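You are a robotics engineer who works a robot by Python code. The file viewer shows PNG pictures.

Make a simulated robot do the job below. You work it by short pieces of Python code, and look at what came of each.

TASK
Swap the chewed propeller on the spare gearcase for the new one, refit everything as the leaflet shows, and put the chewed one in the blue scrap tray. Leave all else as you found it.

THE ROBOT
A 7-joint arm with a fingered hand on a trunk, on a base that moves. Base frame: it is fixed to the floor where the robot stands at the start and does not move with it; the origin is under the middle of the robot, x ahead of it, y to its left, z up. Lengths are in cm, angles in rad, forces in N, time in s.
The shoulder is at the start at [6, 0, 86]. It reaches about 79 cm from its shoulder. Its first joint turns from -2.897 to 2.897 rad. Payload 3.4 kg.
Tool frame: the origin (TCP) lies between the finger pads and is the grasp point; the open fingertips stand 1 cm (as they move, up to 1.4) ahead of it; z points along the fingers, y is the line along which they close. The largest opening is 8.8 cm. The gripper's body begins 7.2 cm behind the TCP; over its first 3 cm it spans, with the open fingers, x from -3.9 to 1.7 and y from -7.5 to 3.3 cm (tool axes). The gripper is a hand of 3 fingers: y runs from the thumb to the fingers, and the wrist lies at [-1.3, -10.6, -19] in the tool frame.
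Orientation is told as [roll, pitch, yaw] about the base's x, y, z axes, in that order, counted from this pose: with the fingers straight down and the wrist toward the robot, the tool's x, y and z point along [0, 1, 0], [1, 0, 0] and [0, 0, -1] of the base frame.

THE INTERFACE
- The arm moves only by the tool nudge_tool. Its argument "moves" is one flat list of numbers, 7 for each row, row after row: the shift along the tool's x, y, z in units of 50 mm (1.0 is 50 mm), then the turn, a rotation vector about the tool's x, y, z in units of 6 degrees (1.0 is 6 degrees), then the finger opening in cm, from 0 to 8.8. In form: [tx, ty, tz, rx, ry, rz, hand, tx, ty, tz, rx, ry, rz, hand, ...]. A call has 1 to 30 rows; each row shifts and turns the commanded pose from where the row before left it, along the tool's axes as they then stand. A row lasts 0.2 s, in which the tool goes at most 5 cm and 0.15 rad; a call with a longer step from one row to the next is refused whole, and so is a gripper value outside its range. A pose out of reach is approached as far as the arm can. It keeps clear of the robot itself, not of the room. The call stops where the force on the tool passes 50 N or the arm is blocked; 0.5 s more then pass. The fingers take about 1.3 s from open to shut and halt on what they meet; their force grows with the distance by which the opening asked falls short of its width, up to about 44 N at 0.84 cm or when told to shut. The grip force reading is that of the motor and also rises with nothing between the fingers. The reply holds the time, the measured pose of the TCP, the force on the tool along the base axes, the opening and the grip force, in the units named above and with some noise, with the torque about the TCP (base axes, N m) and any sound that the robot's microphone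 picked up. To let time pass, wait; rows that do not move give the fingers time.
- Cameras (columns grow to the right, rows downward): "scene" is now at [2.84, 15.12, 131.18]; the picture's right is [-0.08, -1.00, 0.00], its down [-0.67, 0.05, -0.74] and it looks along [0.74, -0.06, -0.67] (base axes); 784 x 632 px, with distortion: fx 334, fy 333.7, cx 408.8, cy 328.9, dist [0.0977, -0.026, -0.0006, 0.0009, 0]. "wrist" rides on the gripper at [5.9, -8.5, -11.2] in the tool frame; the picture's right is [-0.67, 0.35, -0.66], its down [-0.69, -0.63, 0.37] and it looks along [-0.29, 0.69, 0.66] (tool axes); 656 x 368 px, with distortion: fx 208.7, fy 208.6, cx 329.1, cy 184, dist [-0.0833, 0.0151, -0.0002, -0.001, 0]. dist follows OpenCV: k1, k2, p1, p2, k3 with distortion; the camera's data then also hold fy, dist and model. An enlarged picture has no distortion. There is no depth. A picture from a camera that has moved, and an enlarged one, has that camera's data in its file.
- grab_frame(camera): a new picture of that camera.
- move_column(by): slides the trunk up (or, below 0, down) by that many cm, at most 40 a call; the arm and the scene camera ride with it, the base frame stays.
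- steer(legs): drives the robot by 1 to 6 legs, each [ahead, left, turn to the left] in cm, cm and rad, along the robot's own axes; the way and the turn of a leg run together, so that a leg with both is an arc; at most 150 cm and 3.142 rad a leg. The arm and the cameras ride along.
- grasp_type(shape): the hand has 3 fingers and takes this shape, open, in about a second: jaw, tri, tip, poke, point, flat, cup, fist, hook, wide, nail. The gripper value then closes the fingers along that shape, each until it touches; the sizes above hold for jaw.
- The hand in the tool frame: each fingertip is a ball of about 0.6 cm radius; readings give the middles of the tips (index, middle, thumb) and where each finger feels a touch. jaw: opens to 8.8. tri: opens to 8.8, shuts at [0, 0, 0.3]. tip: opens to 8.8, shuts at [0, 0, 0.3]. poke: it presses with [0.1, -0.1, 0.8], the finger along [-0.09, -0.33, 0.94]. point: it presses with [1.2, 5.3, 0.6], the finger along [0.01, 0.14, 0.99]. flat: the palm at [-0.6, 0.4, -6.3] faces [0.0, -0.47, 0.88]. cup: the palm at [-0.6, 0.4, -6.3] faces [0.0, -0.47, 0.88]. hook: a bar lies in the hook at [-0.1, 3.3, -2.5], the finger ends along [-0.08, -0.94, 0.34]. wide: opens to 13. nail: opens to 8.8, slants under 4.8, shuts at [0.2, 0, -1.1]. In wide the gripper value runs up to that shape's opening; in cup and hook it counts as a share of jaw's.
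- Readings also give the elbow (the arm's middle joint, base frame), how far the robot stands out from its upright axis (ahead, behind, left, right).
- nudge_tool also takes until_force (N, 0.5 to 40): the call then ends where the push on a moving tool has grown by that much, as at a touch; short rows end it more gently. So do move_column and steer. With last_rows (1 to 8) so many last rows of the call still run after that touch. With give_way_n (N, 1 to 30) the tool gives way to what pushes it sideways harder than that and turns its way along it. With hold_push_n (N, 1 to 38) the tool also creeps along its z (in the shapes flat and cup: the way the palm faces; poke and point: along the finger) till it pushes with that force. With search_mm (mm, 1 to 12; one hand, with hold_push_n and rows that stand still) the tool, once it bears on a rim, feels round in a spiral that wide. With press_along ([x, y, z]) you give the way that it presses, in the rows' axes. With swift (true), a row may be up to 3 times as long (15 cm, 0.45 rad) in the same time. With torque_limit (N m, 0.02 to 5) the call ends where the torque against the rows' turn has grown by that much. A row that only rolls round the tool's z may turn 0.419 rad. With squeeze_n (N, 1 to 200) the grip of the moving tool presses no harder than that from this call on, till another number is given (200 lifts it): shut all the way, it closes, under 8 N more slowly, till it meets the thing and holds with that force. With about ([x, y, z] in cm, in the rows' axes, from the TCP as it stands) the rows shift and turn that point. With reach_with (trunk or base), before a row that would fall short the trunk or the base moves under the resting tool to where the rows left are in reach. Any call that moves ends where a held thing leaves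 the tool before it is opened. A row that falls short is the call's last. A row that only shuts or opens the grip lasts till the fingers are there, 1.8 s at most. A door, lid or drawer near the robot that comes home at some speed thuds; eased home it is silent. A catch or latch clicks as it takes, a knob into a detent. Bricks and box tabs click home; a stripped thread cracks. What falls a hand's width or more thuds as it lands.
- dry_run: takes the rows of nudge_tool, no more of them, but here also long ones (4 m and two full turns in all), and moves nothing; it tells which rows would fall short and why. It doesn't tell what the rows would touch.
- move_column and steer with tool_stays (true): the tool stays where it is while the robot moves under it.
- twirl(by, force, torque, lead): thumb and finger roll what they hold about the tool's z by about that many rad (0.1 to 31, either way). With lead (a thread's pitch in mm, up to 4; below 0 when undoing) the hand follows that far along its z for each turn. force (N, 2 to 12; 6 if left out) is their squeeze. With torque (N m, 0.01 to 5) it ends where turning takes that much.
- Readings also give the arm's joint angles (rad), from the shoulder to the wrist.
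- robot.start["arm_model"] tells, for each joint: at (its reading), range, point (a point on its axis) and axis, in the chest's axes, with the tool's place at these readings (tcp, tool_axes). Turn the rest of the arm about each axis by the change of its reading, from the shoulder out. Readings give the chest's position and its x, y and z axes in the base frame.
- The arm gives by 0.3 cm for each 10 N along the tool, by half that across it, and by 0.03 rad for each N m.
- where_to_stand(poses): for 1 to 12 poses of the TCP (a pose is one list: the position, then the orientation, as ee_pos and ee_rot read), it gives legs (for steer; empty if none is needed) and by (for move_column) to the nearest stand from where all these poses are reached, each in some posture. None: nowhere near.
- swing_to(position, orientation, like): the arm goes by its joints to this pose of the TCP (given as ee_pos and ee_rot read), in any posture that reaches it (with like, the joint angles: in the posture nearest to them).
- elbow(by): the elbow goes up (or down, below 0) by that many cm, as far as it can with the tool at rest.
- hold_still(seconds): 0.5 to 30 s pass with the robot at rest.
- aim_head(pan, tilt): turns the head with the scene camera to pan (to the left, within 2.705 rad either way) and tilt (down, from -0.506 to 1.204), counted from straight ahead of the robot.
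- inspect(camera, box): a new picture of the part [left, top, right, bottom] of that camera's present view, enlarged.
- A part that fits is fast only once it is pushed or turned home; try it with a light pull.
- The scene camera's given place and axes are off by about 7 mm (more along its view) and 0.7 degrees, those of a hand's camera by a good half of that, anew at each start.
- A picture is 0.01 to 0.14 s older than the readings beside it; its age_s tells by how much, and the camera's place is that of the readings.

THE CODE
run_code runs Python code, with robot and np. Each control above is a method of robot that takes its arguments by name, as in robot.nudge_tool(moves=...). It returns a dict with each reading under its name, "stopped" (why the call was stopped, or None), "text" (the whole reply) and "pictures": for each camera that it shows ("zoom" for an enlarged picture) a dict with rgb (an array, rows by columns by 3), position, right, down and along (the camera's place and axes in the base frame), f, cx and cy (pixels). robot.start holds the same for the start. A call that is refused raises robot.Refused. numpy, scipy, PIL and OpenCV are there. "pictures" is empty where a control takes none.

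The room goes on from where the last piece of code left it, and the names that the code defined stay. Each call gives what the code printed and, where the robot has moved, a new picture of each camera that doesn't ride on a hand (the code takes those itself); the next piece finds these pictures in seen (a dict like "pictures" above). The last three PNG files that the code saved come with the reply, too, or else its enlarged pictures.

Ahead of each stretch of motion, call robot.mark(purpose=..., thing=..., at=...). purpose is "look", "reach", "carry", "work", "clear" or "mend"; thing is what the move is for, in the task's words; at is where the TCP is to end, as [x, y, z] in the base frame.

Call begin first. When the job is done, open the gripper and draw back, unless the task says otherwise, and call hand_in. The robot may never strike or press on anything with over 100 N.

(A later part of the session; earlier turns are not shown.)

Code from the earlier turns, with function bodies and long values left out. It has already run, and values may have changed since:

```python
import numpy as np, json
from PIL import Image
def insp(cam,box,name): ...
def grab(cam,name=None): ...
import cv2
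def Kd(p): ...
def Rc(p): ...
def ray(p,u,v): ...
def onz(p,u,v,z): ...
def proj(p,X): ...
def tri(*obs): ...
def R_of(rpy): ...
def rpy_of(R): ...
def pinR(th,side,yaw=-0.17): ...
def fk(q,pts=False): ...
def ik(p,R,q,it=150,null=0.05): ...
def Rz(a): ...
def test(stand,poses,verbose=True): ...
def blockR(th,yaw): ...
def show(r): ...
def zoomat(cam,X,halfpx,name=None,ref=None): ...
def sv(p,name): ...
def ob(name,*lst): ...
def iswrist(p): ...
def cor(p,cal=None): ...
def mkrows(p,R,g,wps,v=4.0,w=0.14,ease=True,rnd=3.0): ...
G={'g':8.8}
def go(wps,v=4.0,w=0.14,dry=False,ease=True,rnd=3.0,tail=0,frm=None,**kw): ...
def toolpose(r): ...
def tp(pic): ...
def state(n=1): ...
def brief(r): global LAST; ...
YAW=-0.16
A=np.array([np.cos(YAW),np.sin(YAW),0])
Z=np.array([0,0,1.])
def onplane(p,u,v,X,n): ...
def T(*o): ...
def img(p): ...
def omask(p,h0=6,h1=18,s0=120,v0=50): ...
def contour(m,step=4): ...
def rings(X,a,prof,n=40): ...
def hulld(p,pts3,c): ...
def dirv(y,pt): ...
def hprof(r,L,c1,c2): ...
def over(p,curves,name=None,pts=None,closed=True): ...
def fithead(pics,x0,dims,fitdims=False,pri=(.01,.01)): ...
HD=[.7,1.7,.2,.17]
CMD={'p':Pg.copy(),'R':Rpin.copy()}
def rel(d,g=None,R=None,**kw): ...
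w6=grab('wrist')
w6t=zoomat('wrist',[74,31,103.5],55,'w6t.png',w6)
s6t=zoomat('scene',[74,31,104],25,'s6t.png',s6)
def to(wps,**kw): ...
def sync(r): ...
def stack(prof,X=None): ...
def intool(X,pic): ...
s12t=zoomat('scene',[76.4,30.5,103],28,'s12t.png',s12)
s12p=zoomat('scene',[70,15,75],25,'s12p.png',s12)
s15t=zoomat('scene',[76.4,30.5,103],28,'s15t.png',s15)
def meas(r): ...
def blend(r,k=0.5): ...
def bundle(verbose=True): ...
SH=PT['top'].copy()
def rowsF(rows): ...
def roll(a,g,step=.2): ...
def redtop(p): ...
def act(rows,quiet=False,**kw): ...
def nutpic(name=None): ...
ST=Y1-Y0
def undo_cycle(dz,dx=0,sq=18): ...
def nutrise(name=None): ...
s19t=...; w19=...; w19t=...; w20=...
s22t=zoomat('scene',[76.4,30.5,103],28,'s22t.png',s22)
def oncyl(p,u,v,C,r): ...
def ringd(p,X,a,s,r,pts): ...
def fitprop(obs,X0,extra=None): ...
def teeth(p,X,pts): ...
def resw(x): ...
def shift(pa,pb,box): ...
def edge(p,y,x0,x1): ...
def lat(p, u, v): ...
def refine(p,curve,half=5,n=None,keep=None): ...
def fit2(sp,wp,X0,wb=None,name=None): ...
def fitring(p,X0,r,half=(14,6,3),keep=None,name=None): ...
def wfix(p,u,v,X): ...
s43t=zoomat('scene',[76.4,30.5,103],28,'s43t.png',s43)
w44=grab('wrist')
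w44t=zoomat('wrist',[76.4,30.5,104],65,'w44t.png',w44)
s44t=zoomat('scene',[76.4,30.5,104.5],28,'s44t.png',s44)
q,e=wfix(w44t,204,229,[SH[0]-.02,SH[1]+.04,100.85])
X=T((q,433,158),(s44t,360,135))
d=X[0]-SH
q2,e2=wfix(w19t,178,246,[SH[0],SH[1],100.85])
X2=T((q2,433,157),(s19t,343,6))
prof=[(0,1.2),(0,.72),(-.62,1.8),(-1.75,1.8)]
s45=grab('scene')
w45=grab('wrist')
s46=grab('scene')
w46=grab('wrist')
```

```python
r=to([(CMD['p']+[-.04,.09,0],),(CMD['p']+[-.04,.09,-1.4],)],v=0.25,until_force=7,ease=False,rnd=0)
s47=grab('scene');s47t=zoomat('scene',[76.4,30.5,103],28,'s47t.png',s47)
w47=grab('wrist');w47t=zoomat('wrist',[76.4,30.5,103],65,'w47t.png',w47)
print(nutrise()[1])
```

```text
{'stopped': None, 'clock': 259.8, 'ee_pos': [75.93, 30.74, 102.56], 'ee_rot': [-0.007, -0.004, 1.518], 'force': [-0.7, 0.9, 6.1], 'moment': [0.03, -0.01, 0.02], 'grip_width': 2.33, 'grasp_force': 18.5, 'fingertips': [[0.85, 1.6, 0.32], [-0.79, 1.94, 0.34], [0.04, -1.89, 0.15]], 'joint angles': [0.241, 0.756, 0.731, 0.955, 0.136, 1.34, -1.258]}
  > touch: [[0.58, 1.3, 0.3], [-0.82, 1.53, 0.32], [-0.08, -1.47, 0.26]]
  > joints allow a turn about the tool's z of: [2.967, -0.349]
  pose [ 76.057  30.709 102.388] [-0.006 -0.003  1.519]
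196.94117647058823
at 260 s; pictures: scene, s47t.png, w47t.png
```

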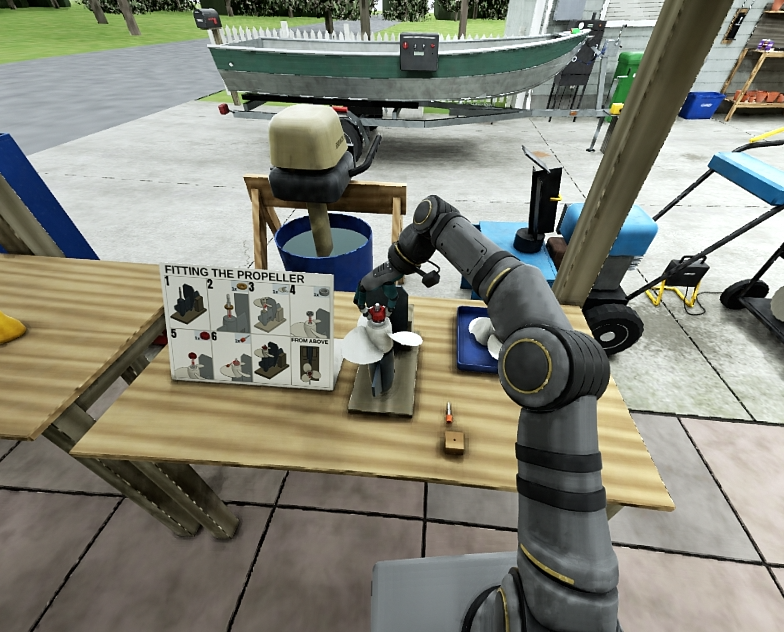

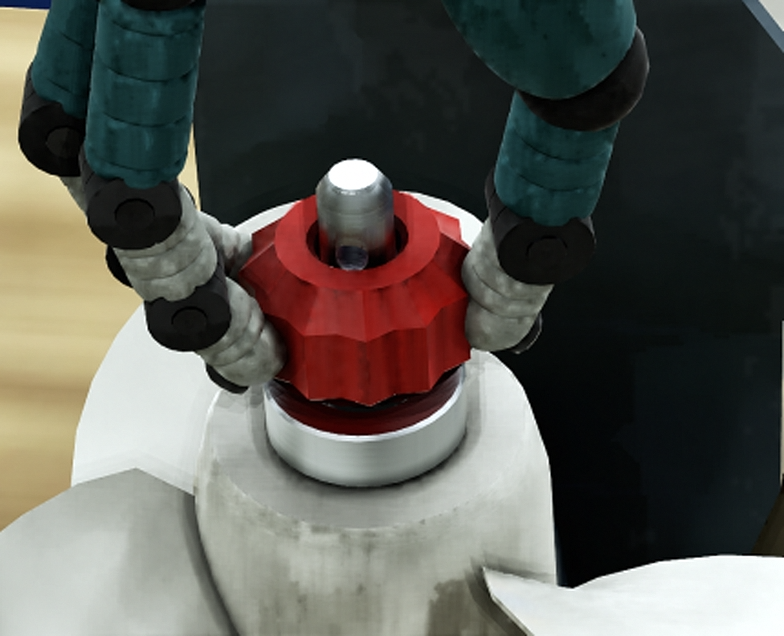

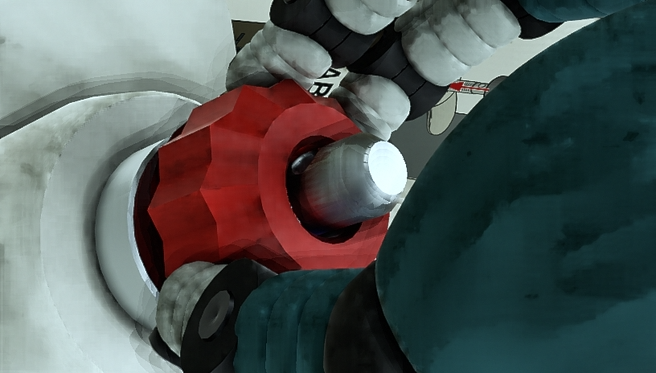

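```python
robot.mark(purpose='work',thing='nut',at=[76.1,30.72,101.85])
AB=[-.16,.03,0]
r=act(roll(ST,0,.22),quiet=True,about=AB,torque_limit=0.4)
w48=grab('wrist');w48t=zoomat('wrist',[76.4,30.5,103],65,'w48t.png',w48)
if not r['stopped']:
    r=act([[0,0,0,0,0,0,4.8],[0,0,-.18/5,0,0,0,4.8]]+roll(-ST,4.8,.34),quiet=True,about=AB)
    z,b=nutrise('a.png');print(b)
```

```text
262.9 None [76.46, 30.94, 102.42] [0.005, -0.003, -1.097] F [4.6, 1.4, 4.0] None M [0.02, 0.0, 0.04] 2.34 []
267.6 None [75.99, 30.56, 102.45] [-0.005, 0.002, 1.516] F [0.5, -0.5, 0.0] None M [-0.01, 0.04, -0.04] 4.72 []
201.0
at 268 s; pictures: scene, w48t.png, a.png
```

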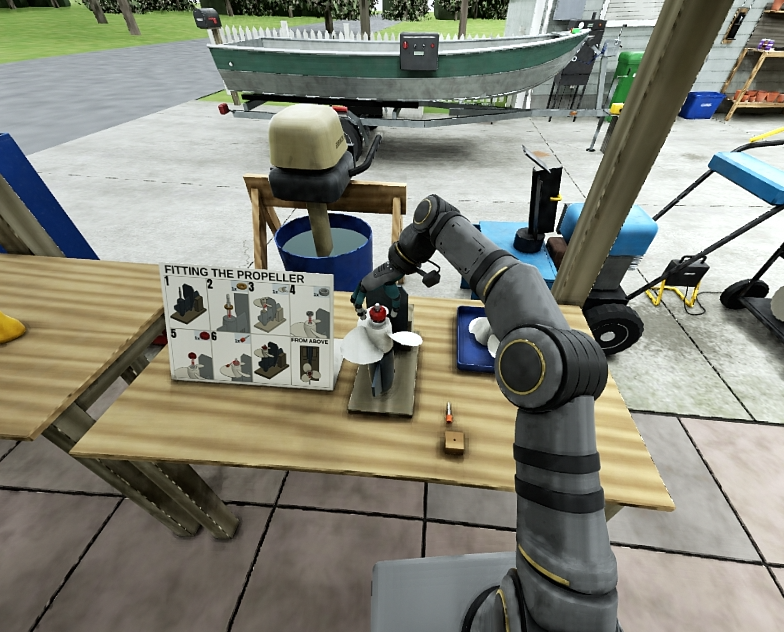

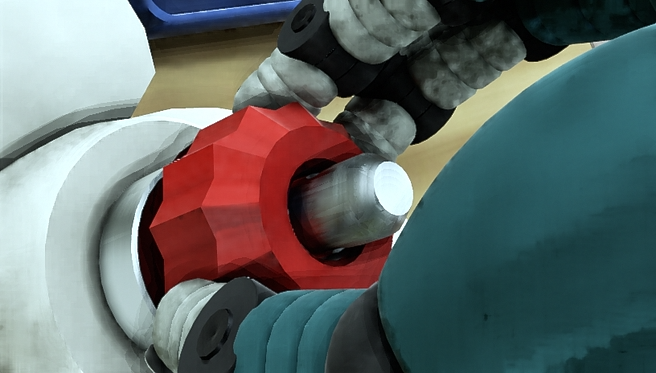

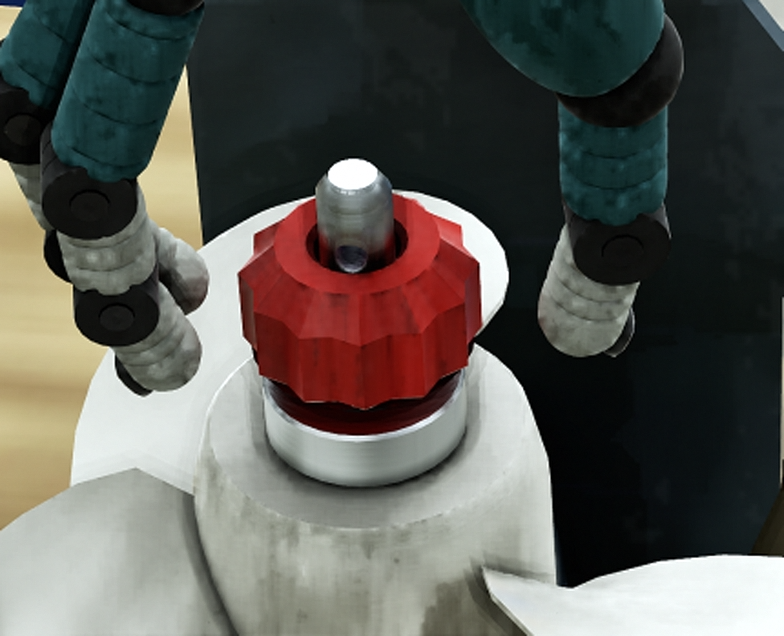

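```python
prev=201.0;NT=1
for i in range(7):
    first=[[.06/5*-1,.08/5,0,0,0,0,4.6]] if i==0 else []
    r=act(first+[[0,0,0,0,0,0,0],[0,0,.073/5,0,0,0,0]]+roll(ST,0,.27),quiet=True,about=AB,torque_limit=0.4,squeeze_n=18);NT+=1
    if r['stopped']: break
    r=act([[0,0,0,0,0,0,4.8]]+roll(-ST,4.8,.34),quiet=True,about=AB)
    z,b=nutrise('a.png');print(NT,round(b,1),round(b-prev,1))
    if r['stopped'] or b-prev<1.5: break
    prev=b
```

```text
272.1 None [76.53, 30.99, 102.37] [0.001, -0.002, -1.104] F [3.6, -0.4, 0.3] None M [0.02, -0.03, 0.06] 2.33 []
276.2 None [76.0, 30.78, 102.42] [-0.004, -0.007, 1.517] F [-0.2, 1.0, 0.0] None M [-0.03, 0.01, 0.02] 4.71 []
2 205.3 4.3
280.1 None [76.39, 30.87, 102.12] [0.001, -0.001, -1.101] F [-1.3, -1.8, -0.1] None M [0.02, 0.02, -0.01] 2.4 []
283.8 None [76.06, 30.79, 102.37] [-0.003, -0.001, 1.519] F [-0.3, 0.2, -1.0] None M [-0.05, -0.06, 0.0] 4.86 []
3 209.8 4.5
288.1 None [76.53, 30.88, 102.1] [0.006, -0.004, -1.109] F [4.9, -3.9, 0.8] None M [-0.06, 0.03, 0.05] 2.17 []
292.7 None [76.14, 30.57, 102.21] [-0.002, 0.004, 1.514] F [-0.2, 0.0, -0.5] None M [-0.02, -0.02, -0.03] 4.75 []
4 213.7 3.9
297.0 None [76.52, 30.75, 102.12] [0.005, -0.002, -1.101] F [2.0, -1.6, -0.5] None M [-0.02, 0.01, 0.04] 2.32 []
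300.7 None [76.1, 30.8, 102.06] [-0.006, -0.003, 1.517] F [-0.1, -0.6, 0.5] None M [-0.03, 0.03, 0.0] 4.63 []
5 217.6 3.9
304.6 None [76.58, 30.94, 101.99] [0.005, -0.001, -1.109] F [5.2, -0.7, 0.7] None M [0.0, -0.02, 0.03] 2.42 []
308.7 None [76.06, 30.81, 102.11] [-0.002, -0.001, 1.51] F [-0.1, -0.3, 0.5] None M [0.03, 0.02, 0.01] 4.69 []
6 221.4 3.8
312.6 None [76.3, 30.86, 102.03] [0.006, 0.003, -1.104] F [0.2, -2.8, 0.1] None M [-0.02, -0.03, 0.03] 2.32 []
316.3 None [76.16, 30.69, 102.02] [-0.008, 0.0, 1.511] F [-0.6, 0.2, -0.8] None M [-0.01, -0.01, -0.01] 4.78 []
7 225.2 3.8
320.8 None [76.48, 30.82, 102.0] [0.006, -0.003, -1.107] F [2.8, -1.9, -0.5] None M [-0.03, 0.01, 0.0] 2.16 []
324.9 None [75.97, 30.67, 101.86] [-0.01, 0.001, 1.517] F [-0.3, 0.2, 0.9] None M [-0.04, -0.01, 0.0] 4.78 []
8 229.2 4.1
at 325 s; pictures: scene, a.png
```

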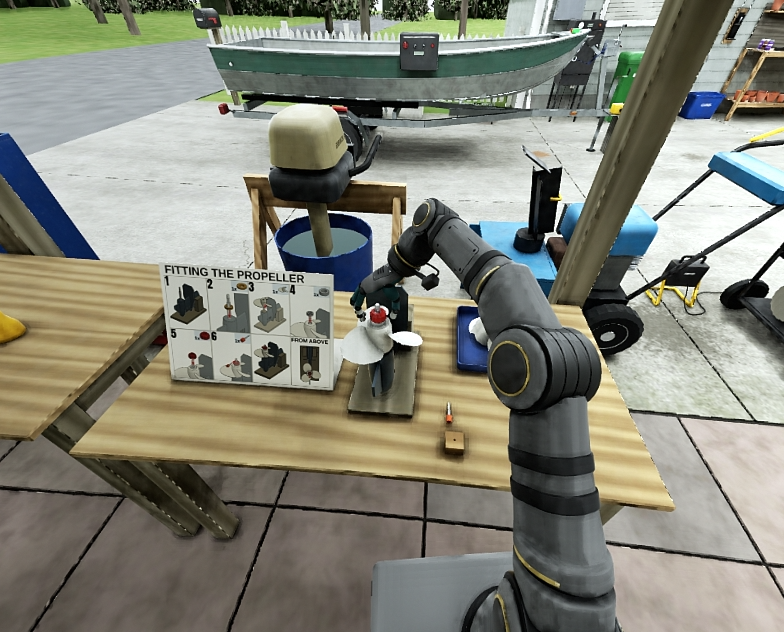

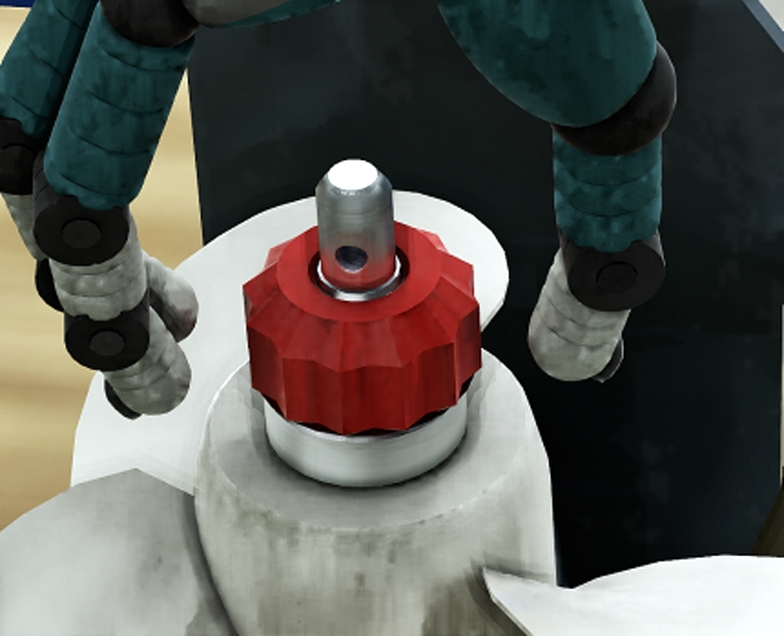

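```python
def metric(z):
    im=img(z).astype(int);m=(im[...,0]>1.7*im[...,1])&(im[...,0]>50)
    return np.mean([100+np.argmax(m[100:400,x]) for x in list(range(295,312))+list(range(398,415))])
print('seated before',metric(s12t),metric(s15t))
for i,step in enumerate((.22,.12)):
    r=act([[0,0,0,0,0,0,0],[0,0,.06/5,0,0,0,0]]+roll(ST,0,step),quiet=True,about=AB,torque_limit=0.45,squeeze_n=25);NT+=1
    if r['stopped'] or i==1: break
    r=act([[0,0,0,0,0,0,4.8]]+roll(-ST,4.8,.34),quiet=True,about=AB)
    z,b=nutrise();print(NT,round(b,1))
print(r['text'])
z,b=nutrise('a.png');print(b)
w49=grab('wrist');w49t=zoomat('wrist',[76.4,30.5,102],65,'w49t.png',w49)
```

```text
seated before 235.1764705882353 234.23529411764707
329.4 None [76.59, 30.96, 101.87] [0.01, -0.003, -1.11] F [2.5, -2.4, -0.4] None M [-0.02, 0.02, 0.03] 2.1 []
333.1 None [76.11, 30.71, 101.83] [-0.002, 0.0, 1.513] F [-0.3, 0.2, 0.4] None M [0.0, 0.01, -0.02] 4.79 []
9 233.1
340.2 stopped in row 23: the torque grew by the amount asked; the commanded pose is now the measured one [76.98, 31.4, 101.88] [0.015, -0.01, -0.794] F [16.5, 10.2, 0.3] None M [-0.06, -0.01, 0.19] 1.51 []
clock: 340.2
ee_pos: [76.98, 31.4, 101.88]
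ee_rot: [0.015, -0.01, -0.794]
force: [16.5, 10.2, 0.3]
moment: [-0.06, -0.01, 0.19]
grip_width: 1.51
grasp_force: 25.1
shape: tri
fingertips: [[0.68, 0.79, 0.2], [-0.63, 1.94, 0.39], [0.83, -0.56, -0.1]]
touch: [[0.31, 0.68, 0.2], [-0.69, 1.59, 0.35], [0.56, -0.33, -0.15]]
joint angles: [-0.651, 0.545, -0.183, 1.166, -0.557, 1.269, 1.422]
elbow: [40.61, 23.21, 121.64]
joints allow a turn about the tool's z of: [0.524, -2.618]
trunk travel left (down, up): [-48.3, 10.7]
robot x, y, heading: [21.43, 14.11, -0.002]
stands out: [59.5, 26.5, 31.1, 27.9]
chest position: [21.36, 14.0, 100.97]
chest axes: [[1.0, -0.0022, -0.0022], [0.0022, 1.0, -0.002], [0.0022, 0.002, 1.0]]
head pan, tilt: [-0.08, 0.735]
stopped in row 23: the torque grew by the amount asked; the commanded pose is now the measured one
100.0
at 340 s; pictures: scene, a.png, w49t.png
```

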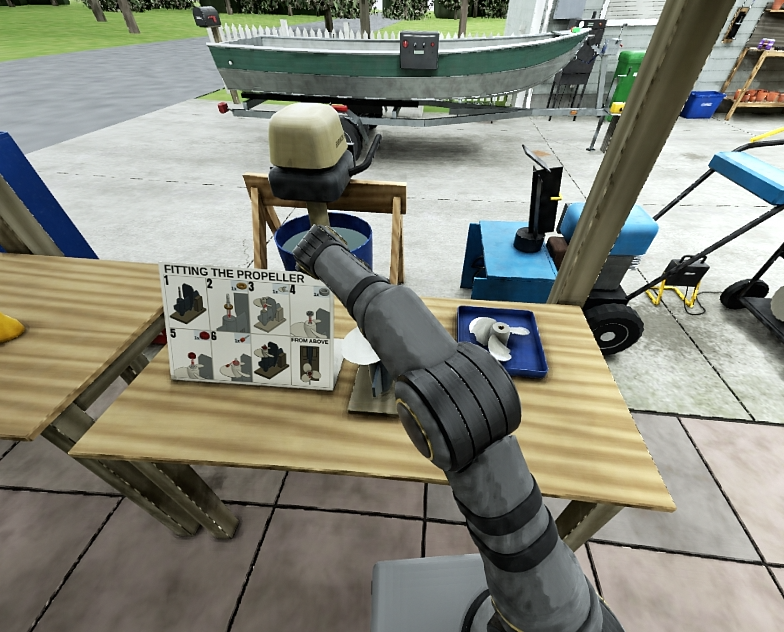

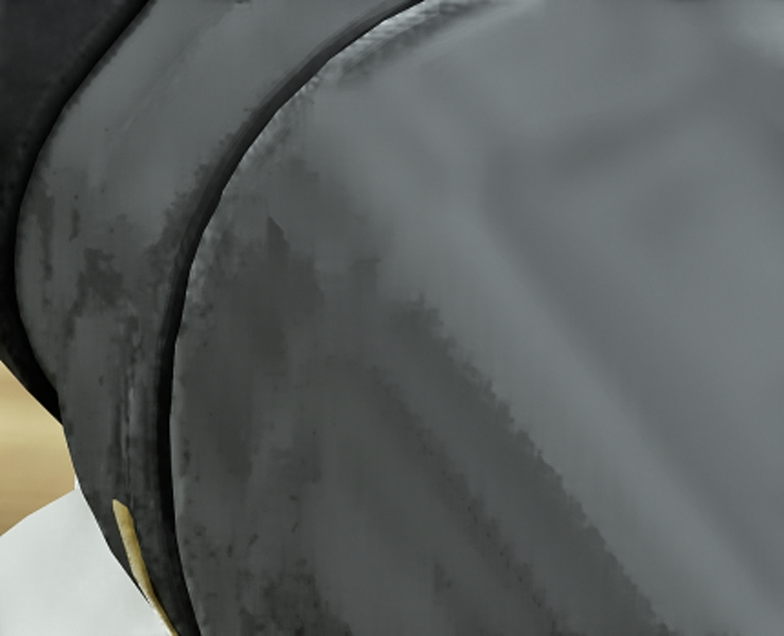

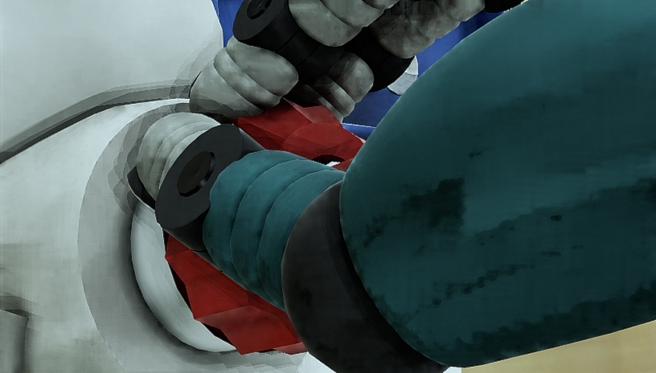

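```python
robot.mark(purpose='mend',thing='nut',at=[76.1,30.7,101.8])
r=act([[0,0,0,0,0,0,5.4]],quiet=True)
CMD['p'],CMD['R']=meas(r)
r=to([([76.33,30.75,101.85],R_of([0,0,-.4]),5.2),([76.12,30.68,101.82],R_of([0,0,1.3]),4.8)],v=0.5,w=0.149,rnd=0,ease=False)
z50,b=nutrise('a.png');print(b)
w50=grab('wrist');w50t=zoomat('wrist',[76.4,30.5,102],65,'w50t.png',w50)
```

```text
342.9 None [76.86, 31.42, 102.0] [0.015, -0.004, -0.791] F [0.0, 0.2, -0.5] [4.23, 0.12, 0.04] M [0.0, 0.01, 0.0] 5.47 []
{'stopped': None, 'clock': 346.5, 'ee_pos': [75.78, 30.38, 101.78], 'ee_rot': [-0.005, 0.002, 1.297], 'force': [-1.0, 0.2, 0.2], 'moment': [-0.04, 0.03, 0.02], 'grip_width': 4.91, 'grasp_force': 0.2, 'fingertips': [[0.63, 2.98, 0.38], [-0.81, 3.01, 0.21], [-0.01, -3.15, 0.35]], 'joint angles': [0.141, 0.562, 0.426, 1.176, 0.377, 1.161, -1.211]}
  > joints allow a turn about the tool's z of: [2.618, -0.524]
  pose [ 75.867  30.312 101.831] [-0.003  0.001  1.298]
235.2058823529412
at 346 s; pictures: scene, a.png, w50t.png
```

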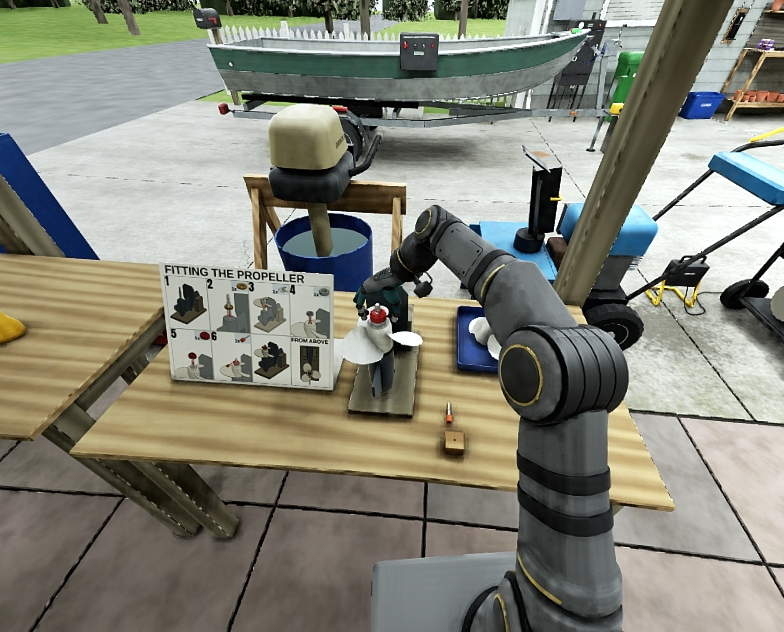

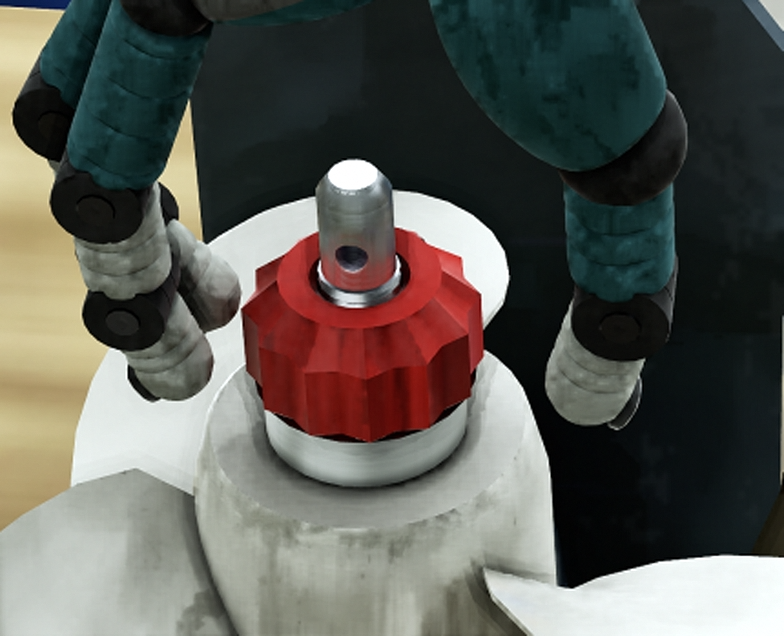

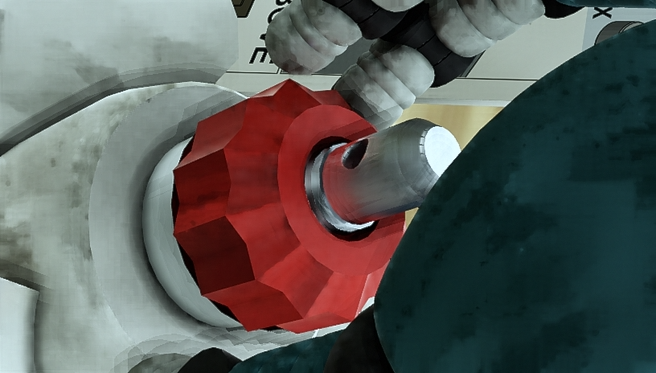

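```python
X=onplane(w50t,442,152,SH,Z);t=intool(X,w50);print(t)
d=np.clip(t[:2]-[-0.15,0.05],-.5,.5)*0.85
robot.mark(purpose='work',thing='nut',at=[76.15,30.68,101.8])
r=act([[d[0]/5,d[1]/5,0,0,0,0,4.4],[0,0,0,0,0,0,0]],squeeze_n=40)
r=act(roll(0.35,0,.05),about=AB,torque_limit=0.45)
z51,b=nutrise('a.png');print(b)
```

```text
[-0.357  0.404 -2.756]
{'stopped': None, 'clock': 348.5, 'ee_pos': [76.0, 30.75, 101.89], 'ee_rot': [-0.005, 0.002, 1.297], 'force': [-1.7, -1.7, -0.9], 'moment': [0.02, 0.04, 0.01], 'grip_width': 1.99, 'grasp_force': 39.8, 'fingertips': [[1.18, 1.3, 0.15], [-0.58, 2.0, 0.25], [-0.03, -1.69, 0.22]], 'joint angles': [0.133, 0.572, 0.424, 1.161, 0.372, 1.162, -1.204]}
  > touch: [[1.01, 1.13, 0.23], [-0.56, 1.72, 0.26], [0.0, -1.31, 0.16]]
  > joints allow a turn about the tool's z of: [2.618, -0.524]
  pose [ 76.085  30.523 101.762] [-0.003  0.001  1.296]
{'stopped': 'stopped in row 8: the torque grew by the amount asked; the commanded pose is now the measured one', 'clock': 351.0, 'ee_pos': [75.46, 31.12, 101.69], 'ee_rot': [0.016, 0.001, 1.044], 'force': [-13.8, 9.0, 0.3], 'moment': [0.07, -0.13, -0.09], 'grip_width': 1.88, 'grasp_force': 40.2, 'fingertips': [[0.71, 1.13, 0.22], [-0.29, 1.88, 0.14], [-0.12, -1.55, 0.12]], 'joint angles': [0.108, 0.445, 0.38, 1.342, 0.384, 0.977, -0.99]}
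  > touch: [[0.42, 1.01, 0.26], [-0.36, 1.6, 0.2], [0.02, -1.05, 0.14]]
  > joints allow a turn about the tool's z of: [2.443, -0.873]
  > stopped in row 8: the torque grew by the amount asked; the commanded pose is now the measured one
  pose [ 75.328  31.065 101.831] [0.017 0.001 1.044]
243.2058823529412
at 351 s; pictures: scene, a.png
```

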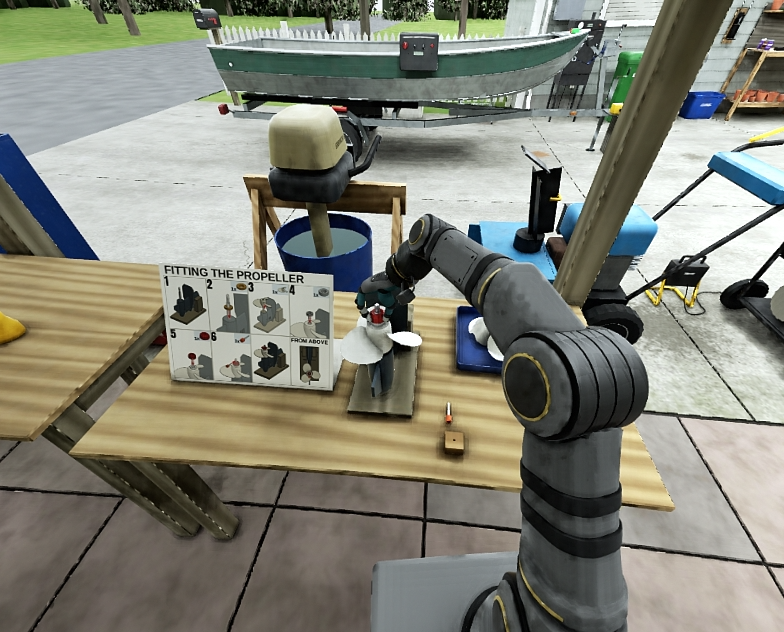

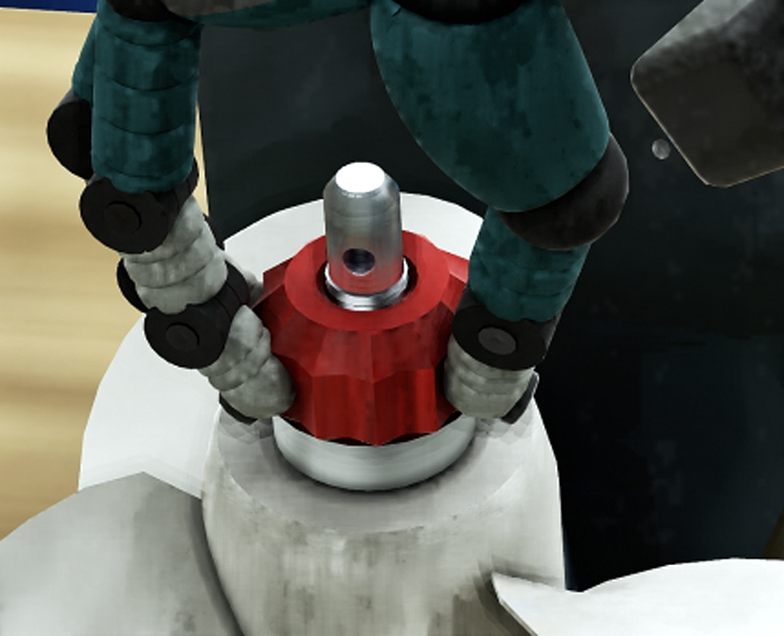

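```python
robot.mark(purpose='clear',thing='nut',at=[75.5,30,108])
r=act([[0,0,0,0,0,0,5.6]],quiet=True)
CMD['p'],CMD['R']=meas(r)
s52=grab('scene');s52p=zoomat('scene',[70,15,75],22,'s52p.png',s52)
hd=T((s12p,375,405),(w20,284,93));tp_=T((s12p,375,112),(w20,320,141));print(hd,tp_)
d=tp_[0]-hd[0];print(np.linalg.norm(d),np.arctan2(d[1],d[0]),np.arcsin(d[2]/np.linalg.norm(d)))
Image.fromarray(cv2.resize(img(w20)[70:160,260:350],None,fx=8,fy=8,interpolation=cv2.INTER_CUBIC)).save('b.png')
```

```text
353.0 None [75.37, 31.29, 101.63] [0.015, -0.003, 1.047] F [0.6, -0.4, -0.3] [0.6, 6.32, 0.18] M [-0.03, -0.01, -0.01] 5.66 []
(array([67.51, 14.96, 74.88]), [0.21, 0.21]) (array([72.65, 14.03, 74.88]), [0.03, 0.03])
5.22345670988092 -0.17899733561811126 0.0
at 353 s; pictures: scene, s52p.png, b.png
```

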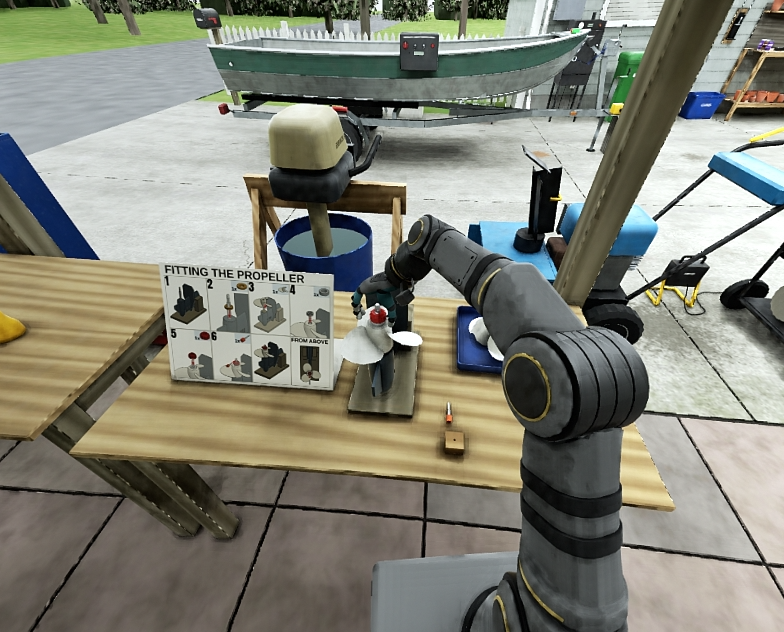

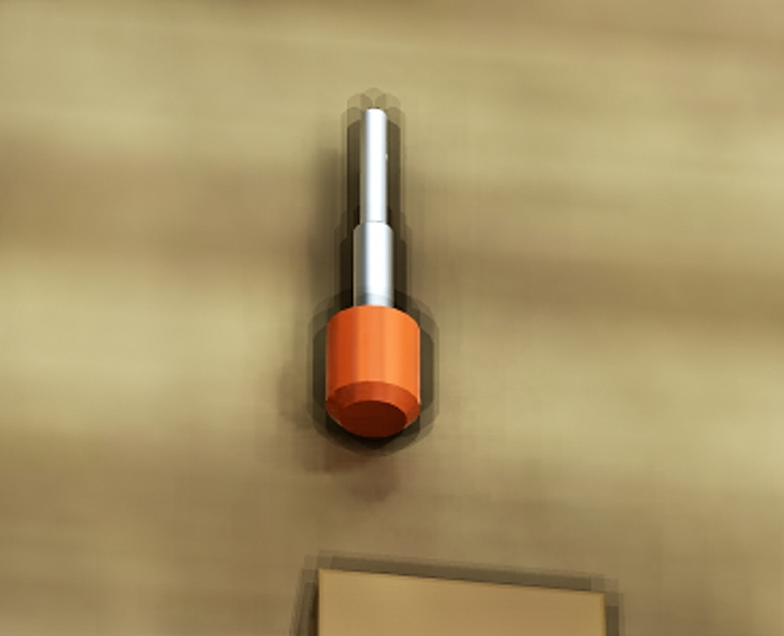

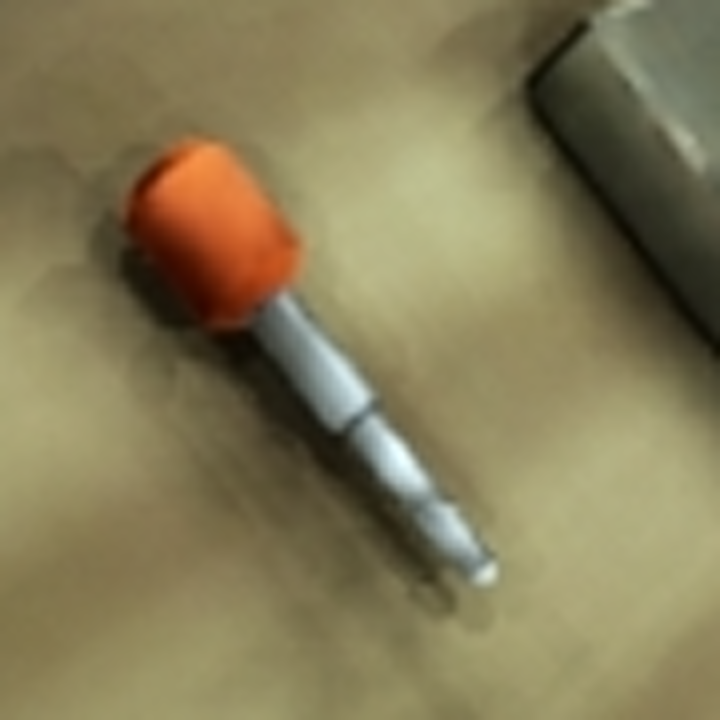

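```python
TH=np.radians(100);Rk=pinR(TH,1,-0.18)
HC=np.array([68.3,14.82,74.83]);Pk=HC-0.28*Rk[:,2]
robot.mark(purpose='reach',thing='pin',at=list(Pk))
p=CMD['p']
wp=[([75.8,30.9,107.5],),([74,25,108],),([69,15,102],Rk),([68.6,14.8,84],)]
to(wp+[(Pk,)],dry=True,rnd=2)
r=to(wp,rnd=2)
r=robot.grasp_type(shape='tip');G['g']=8.8
r=to([(Pk+[0,0,1.9],None,2.8)],v=1.6)
w53=grab('wrist');s53=grab('scene')
w53t=zoomat('wrist',HC,55,'w53t.png',w53)
s53t=zoomat('scene',[69.5,15,76],25,'s53t.png',s53)
```

```text
15 every row is in reach
fingertips at the last pose, as now bent (base frame): [[68.2, 18.1, 75.0], [69.6, 17.8, 74.6], [67.8, 11.1, 74.9]]
{'stopped': None, 'clock': 356.2, 'ee_pos': [68.65, 14.45, 84.02], 'ee_rot': [0.172, 0.007, 1.38], 'force': [1.0, -0.1, 0.1], 'moment': [-0.02, -0.03, 0.0], 'grip_width': 5.63, 'grasp_force': 0.0, 'fingertips': [[0.88, 3.48, 0.23], [-0.69, 3.43, 0.26], [-0.06, -3.51, 0.34]], 'joint angles': [0.483, 0.689, 0.332, 1.583, 0.478, 1.119, -1.787]}
  > joints allow a turn about the tool's z of: [1.396, -1.745]
  pose [68.717 14.319 84.093] [0.172 0.007 1.379]
{'stopped': None, 'clock': 359.4, 'ee_pos': [68.43, 14.57, 76.92], 'ee_rot': [0.172, 0.009, 1.38], 'force': [-0.3, -1.4, 0.0], 'moment': [-0.03, 0.01, -0.01], 'grip_width': 2.55, 'grasp_force': 0.0, 'fingertips': [[0.1, 1.35, 0.23], [-0.72, -0.34, -4.06], [0.02, -1.66, 0.21]], 'joint angles': [0.48, 0.852, 0.325, 1.58, 0.469, 0.986, -1.873]}
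  > joints allow a turn about the tool's z of: [4.538, -1.92]
  pose [68.427 14.37  77.045] [0.171 0.008 1.379]
at 359 s; pictures: scene, w53t.png, s53t.png
```

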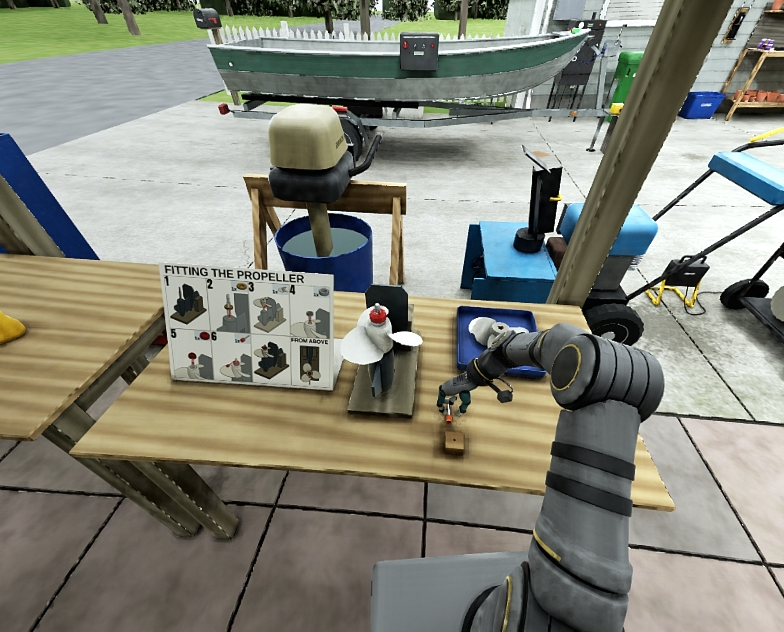

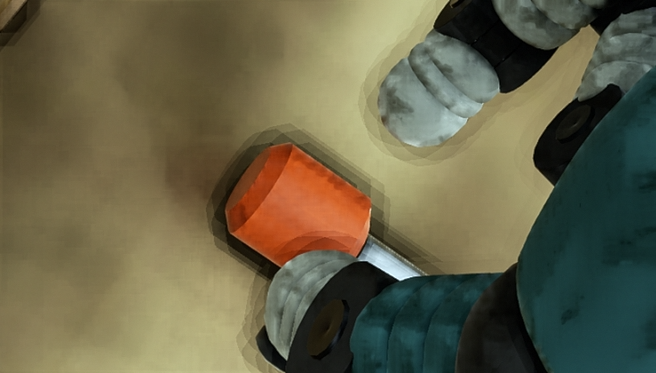

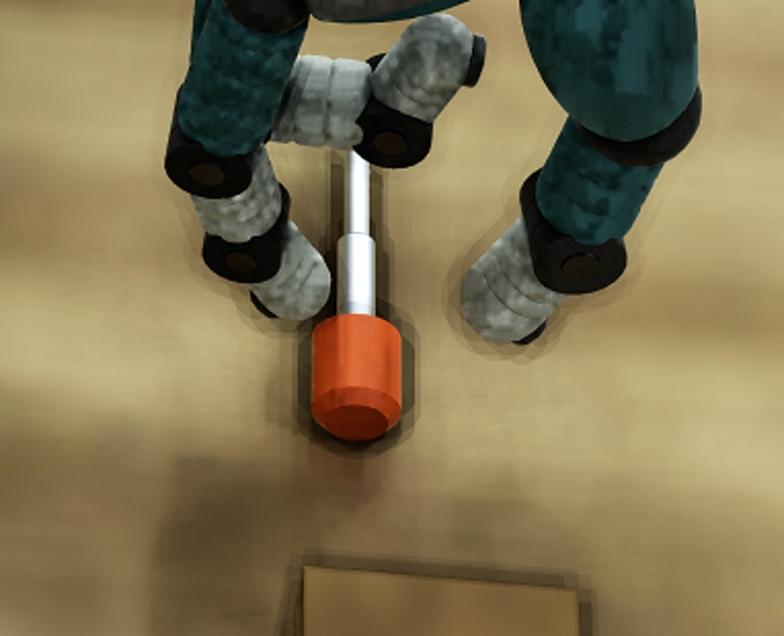

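```python
x,cs=fithead([w53t,s53t],np.r_[67.45,14.97,74.83,-.18,0],HD);print(x)
i_=T((w53t,425,100),(s53t,293,282));t_=T((w53t,318,303),(s53t,502,299));print(i_,t_,intool(i_[0],w53),intool(t_[0],w53))
hc=x[:3]+0.85*dirv(x[3],x[4]);print(hc,intool(hc,w53),hc-(i_[0]+t_[0])/2)
x6,_=fithead([s6t,w6t],np.r_[72.6,31.2,103.5,YAW,0],HD);print(x6,intool(x6[:3]+.85*dirv(*x6[3:]),w6))
over(w53t,rings(x[:3],dirv(*x[3:]),hprof(*HD)),'a.png',cs[0])
```

```text
[67.43  15.053 74.528 -0.171  0.025]
(array([68.61, 15.87, 76.86]), [0.04, 0.04]) (array([67.93, 12.76, 77.03]), [0.01, 0.01]) [0.075 1.509 0.188] [ 0.174 -1.675  0.06 ]
[68.267 14.909 74.549] [-0.169  0.519  2.5  ] [-0.003  0.594 -2.396]
[ 72.508  31.198 103.608  -0.105  -0.159] [ 0.163 -0.103  0.25 ]
at 359 s; pictures: a.png
```

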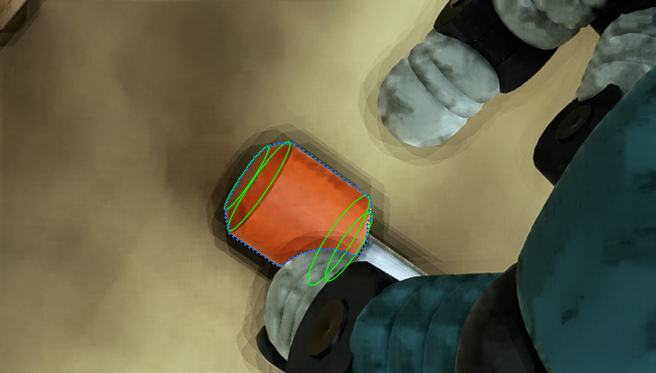

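```python
he=onplane(s53t,356,422,[0,0,74.79],Z);ht=onplane(s52p,375,112,[0,0,74.79],Z);he2=onplane(s52p,375,418,[0,0,74.79],Z)
print(he,he2,ht,np.linalg.norm(ht-he2),np.arctan2(*(ht-he2)[1::-1]))
ti=onplane(s53t,293,282,[0,0,76.76],Z);tt=onplane(s53t,502,299,[0,0,76.78],Z);print(ti,tt,np.linalg.norm(ti-tt))
hc=he+.85*dirv(-.18,0);print(hc-(ti+tt)/2)
hw=onplane(w53t,251,177,[0,0,74.79],Z);print(hw,intool(hw+.85*dirv(-.18,0),w53))
over(w53t,rings(he,dirv(-.18,0),hprof(*HD)),'a.png');over(s53t,rings(he,dirv(-.18,0),hprof(*HD)),'b.png')
```

```text
[67.344 14.894 74.79 ] [67.332 14.855 74.79 ] [72.679 13.986 74.79 ] 5.417061849661601 -0.16111170073234354
[68.624 15.847 76.76 ] [68.101 12.699 76.78 ] 3.1908829831422176
[-0.182  0.468 -1.98 ]
[67.414 14.946 74.79 ] [-0.133  0.401  2.262]
at 359 s; pictures: a.png, b.png
```

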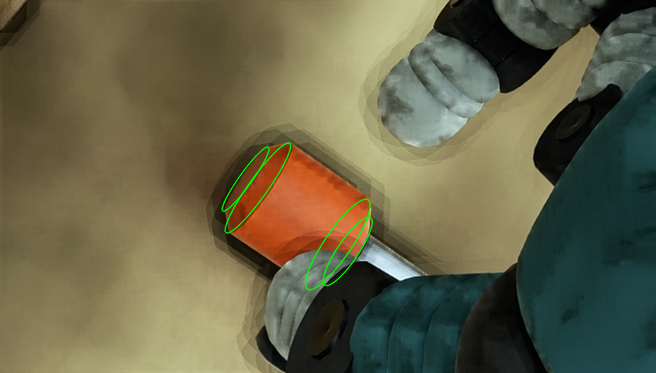

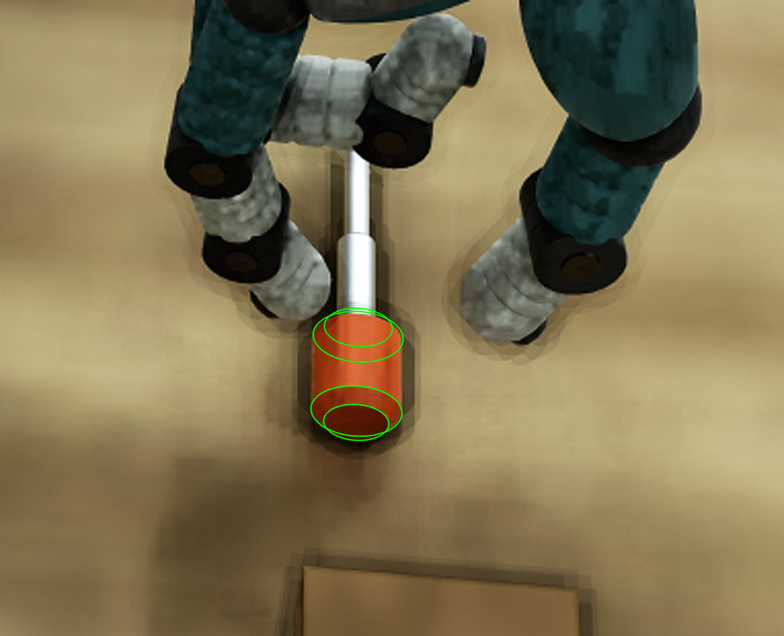

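```python
Rk2=Rz(0.022)@CMD['R'];p=CMD['p'].copy()
r=to([(p+[-.12,.42,-.5],Rk2,3.2),(p+[-.12,.42,-1.93],None,3.0)],v=0.45,until_force=3,ease=False,rnd=0)
w54=grab('wrist');s54=grab('scene')
w54t=zoomat('wrist',HC,55,'w54t.png',w54)
s54t=zoomat('scene',[69.5,15,76],25,'s54t.png',s54)
```

```text
{'stopped': None, 'clock': 361.4, 'ee_pos': [68.27, 14.96, 75.14], 'ee_rot': [0.17, 0.008, 1.404], 'force': [0.8, 0.5, -0.1], 'moment': [-0.03, -0.02, 0.02], 'grip_width': 2.96, 'grasp_force': 0.0, 'fingertips': [[0.03, 2.18, 0.29], [-0.74, -0.3, -3.92], [0.0, -2.23, 0.28]], 'joint angles': [0.468, 0.904, 0.325, 1.566, 0.457, 0.96, -1.897]}
  > joints allow a turn about the tool's z of: [1.396, -1.92]
  pose [68.184 14.85  75.152] [0.171 0.009 1.401]
at 361 s; pictures: scene, w54t.png, s54t.png
```

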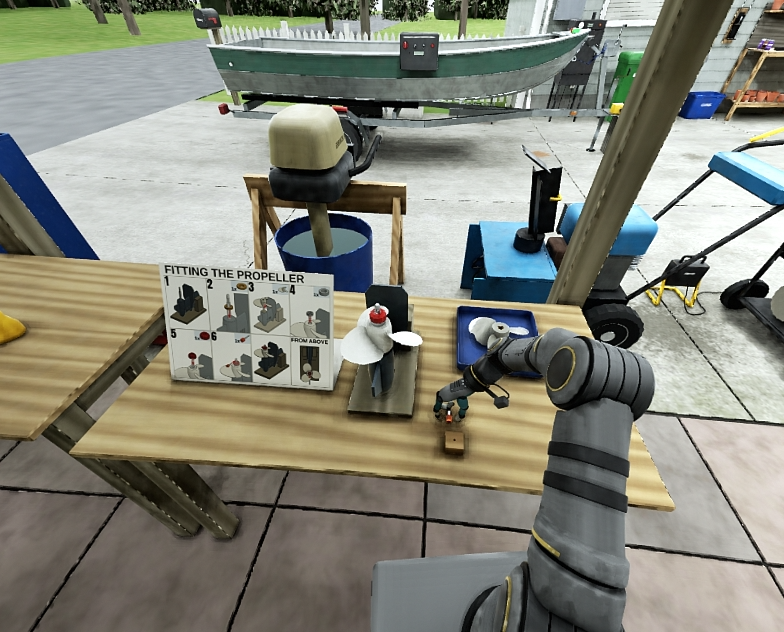

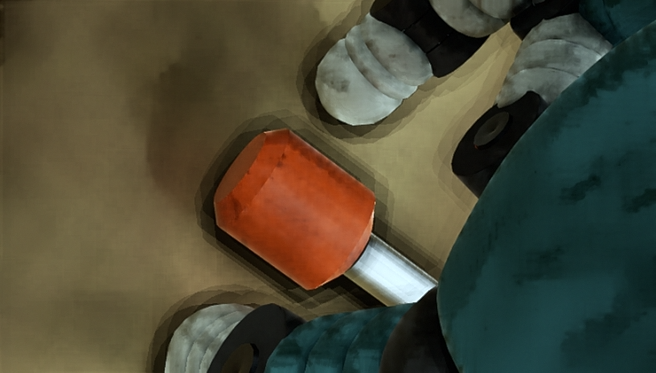

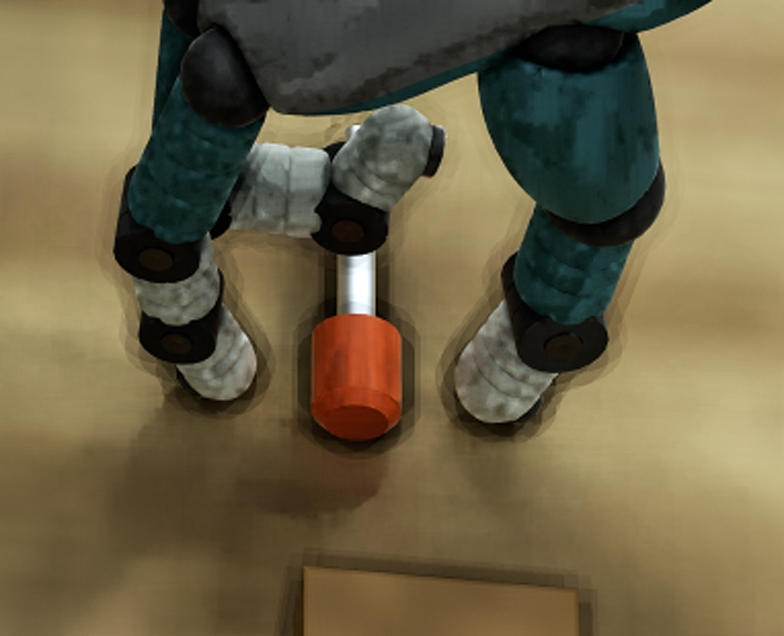

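```python
print('hole',oncyl(s22t,351,257,SH,.53),oncyl(s43t,347,258,SH,.53))
robot.mark(purpose='carry',thing='pin',at=[70.6,31.55,103.8])
r=act([list(CMD['R'].T@np.array([0,0,-.07])/5)+[0,0,0,2.2],[0,0,0,0,0,0,0]],squeeze_n=16)
w55=grab('wrist');w55t=zoomat('wrist',HC,55,None,w55)
CMD['p']=0.5*(CMD['p']+meas(r)[0]);CMD['p']=np.array([68.24,14.9,75.07]);CMD['R']=meas(r)[1]
Ri=pinR(TH,1,YAW);Pi=SH*[1,1,0]+[0,0,103.52]-5.85*A-0.28*Ri[:,2]
p=CMD['p']
r=to([([p[0],p[1],88],),([67,16,102],Ri),([67.8,28,104.6],),(Pi-1.2*A+[0,0,.1],),(Pi,)],rnd=1.5,v=3.4)
w56=grab('wrist');s56=grab('scene')
w56t=zoomat('wrist',[73,31,103.5],75,'w56t.png',w56)
s56t=zoomat('scene',[73.5,31,103.8],22,'s56t.png',s56)
```

```text
hole (array([ 75.803,  30.701, 103.485]), np.float64(170.64387490802906)) (array([ 75.802,  30.698, 103.483]), np.float64(170.99813376205753))
{'stopped': None, 'clock': 363.1, 'ee_pos': [68.27, 14.95, 75.05], 'ee_rot': [0.17, 0.008, 1.404], 'force': [-0.5, 0.4, 0.8], 'moment': [-0.01, 0.01, 0.0], 'grip_width': 1.45, 'grasp_force': 16.2, 'fingertips': [[0.11, 0.84, 0.17], [-0.73, -0.28, -4.56], [-0.01, -1.07, 0.1]], 'joint angles': [0.468, 0.904, 0.326, 1.566, 0.459, 0.958, -1.895]}
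  > touch: [[0.12, 0.62, 0.17], -, [-0.04, -0.67, 0.16]]
  > joints allow a turn about the tool's z of: [1.396, -1.92]
  pose [68.136 14.952 75.056] [0.171 0.008 1.402]
{'stopped': None, 'clock': 366.9, 'ee_pos': [70.6, 31.75, 103.83], 'ee_rot': [0.179, 0.0, 1.41], 'force': [0.1, 1.0, -0.3], 'moment': [0.01, 0.0, 0.04], 'grip_width': 1.42, 'grasp_force': 15.8, 'fingertips': [[0.11, 0.84, 0.17], [-0.78, -0.16, -4.89], [-0.01, -1.07, 0.1]], 'joint angles': [0.162, 0.541, 0.478, 1.173, 0.428, 1.374, -1.175]}
  > touch: [[0.13, 0.57, 0.23], -, [-0.02, -0.73, 0.17]]
  > joints allow a turn about the tool's z of: [2.793, -0.524]
  pose [ 70.719  31.5   103.881] [ 0.178 -0.003  1.409]
at 367 s; pictures: scene, w56t.png, s56t.png
```

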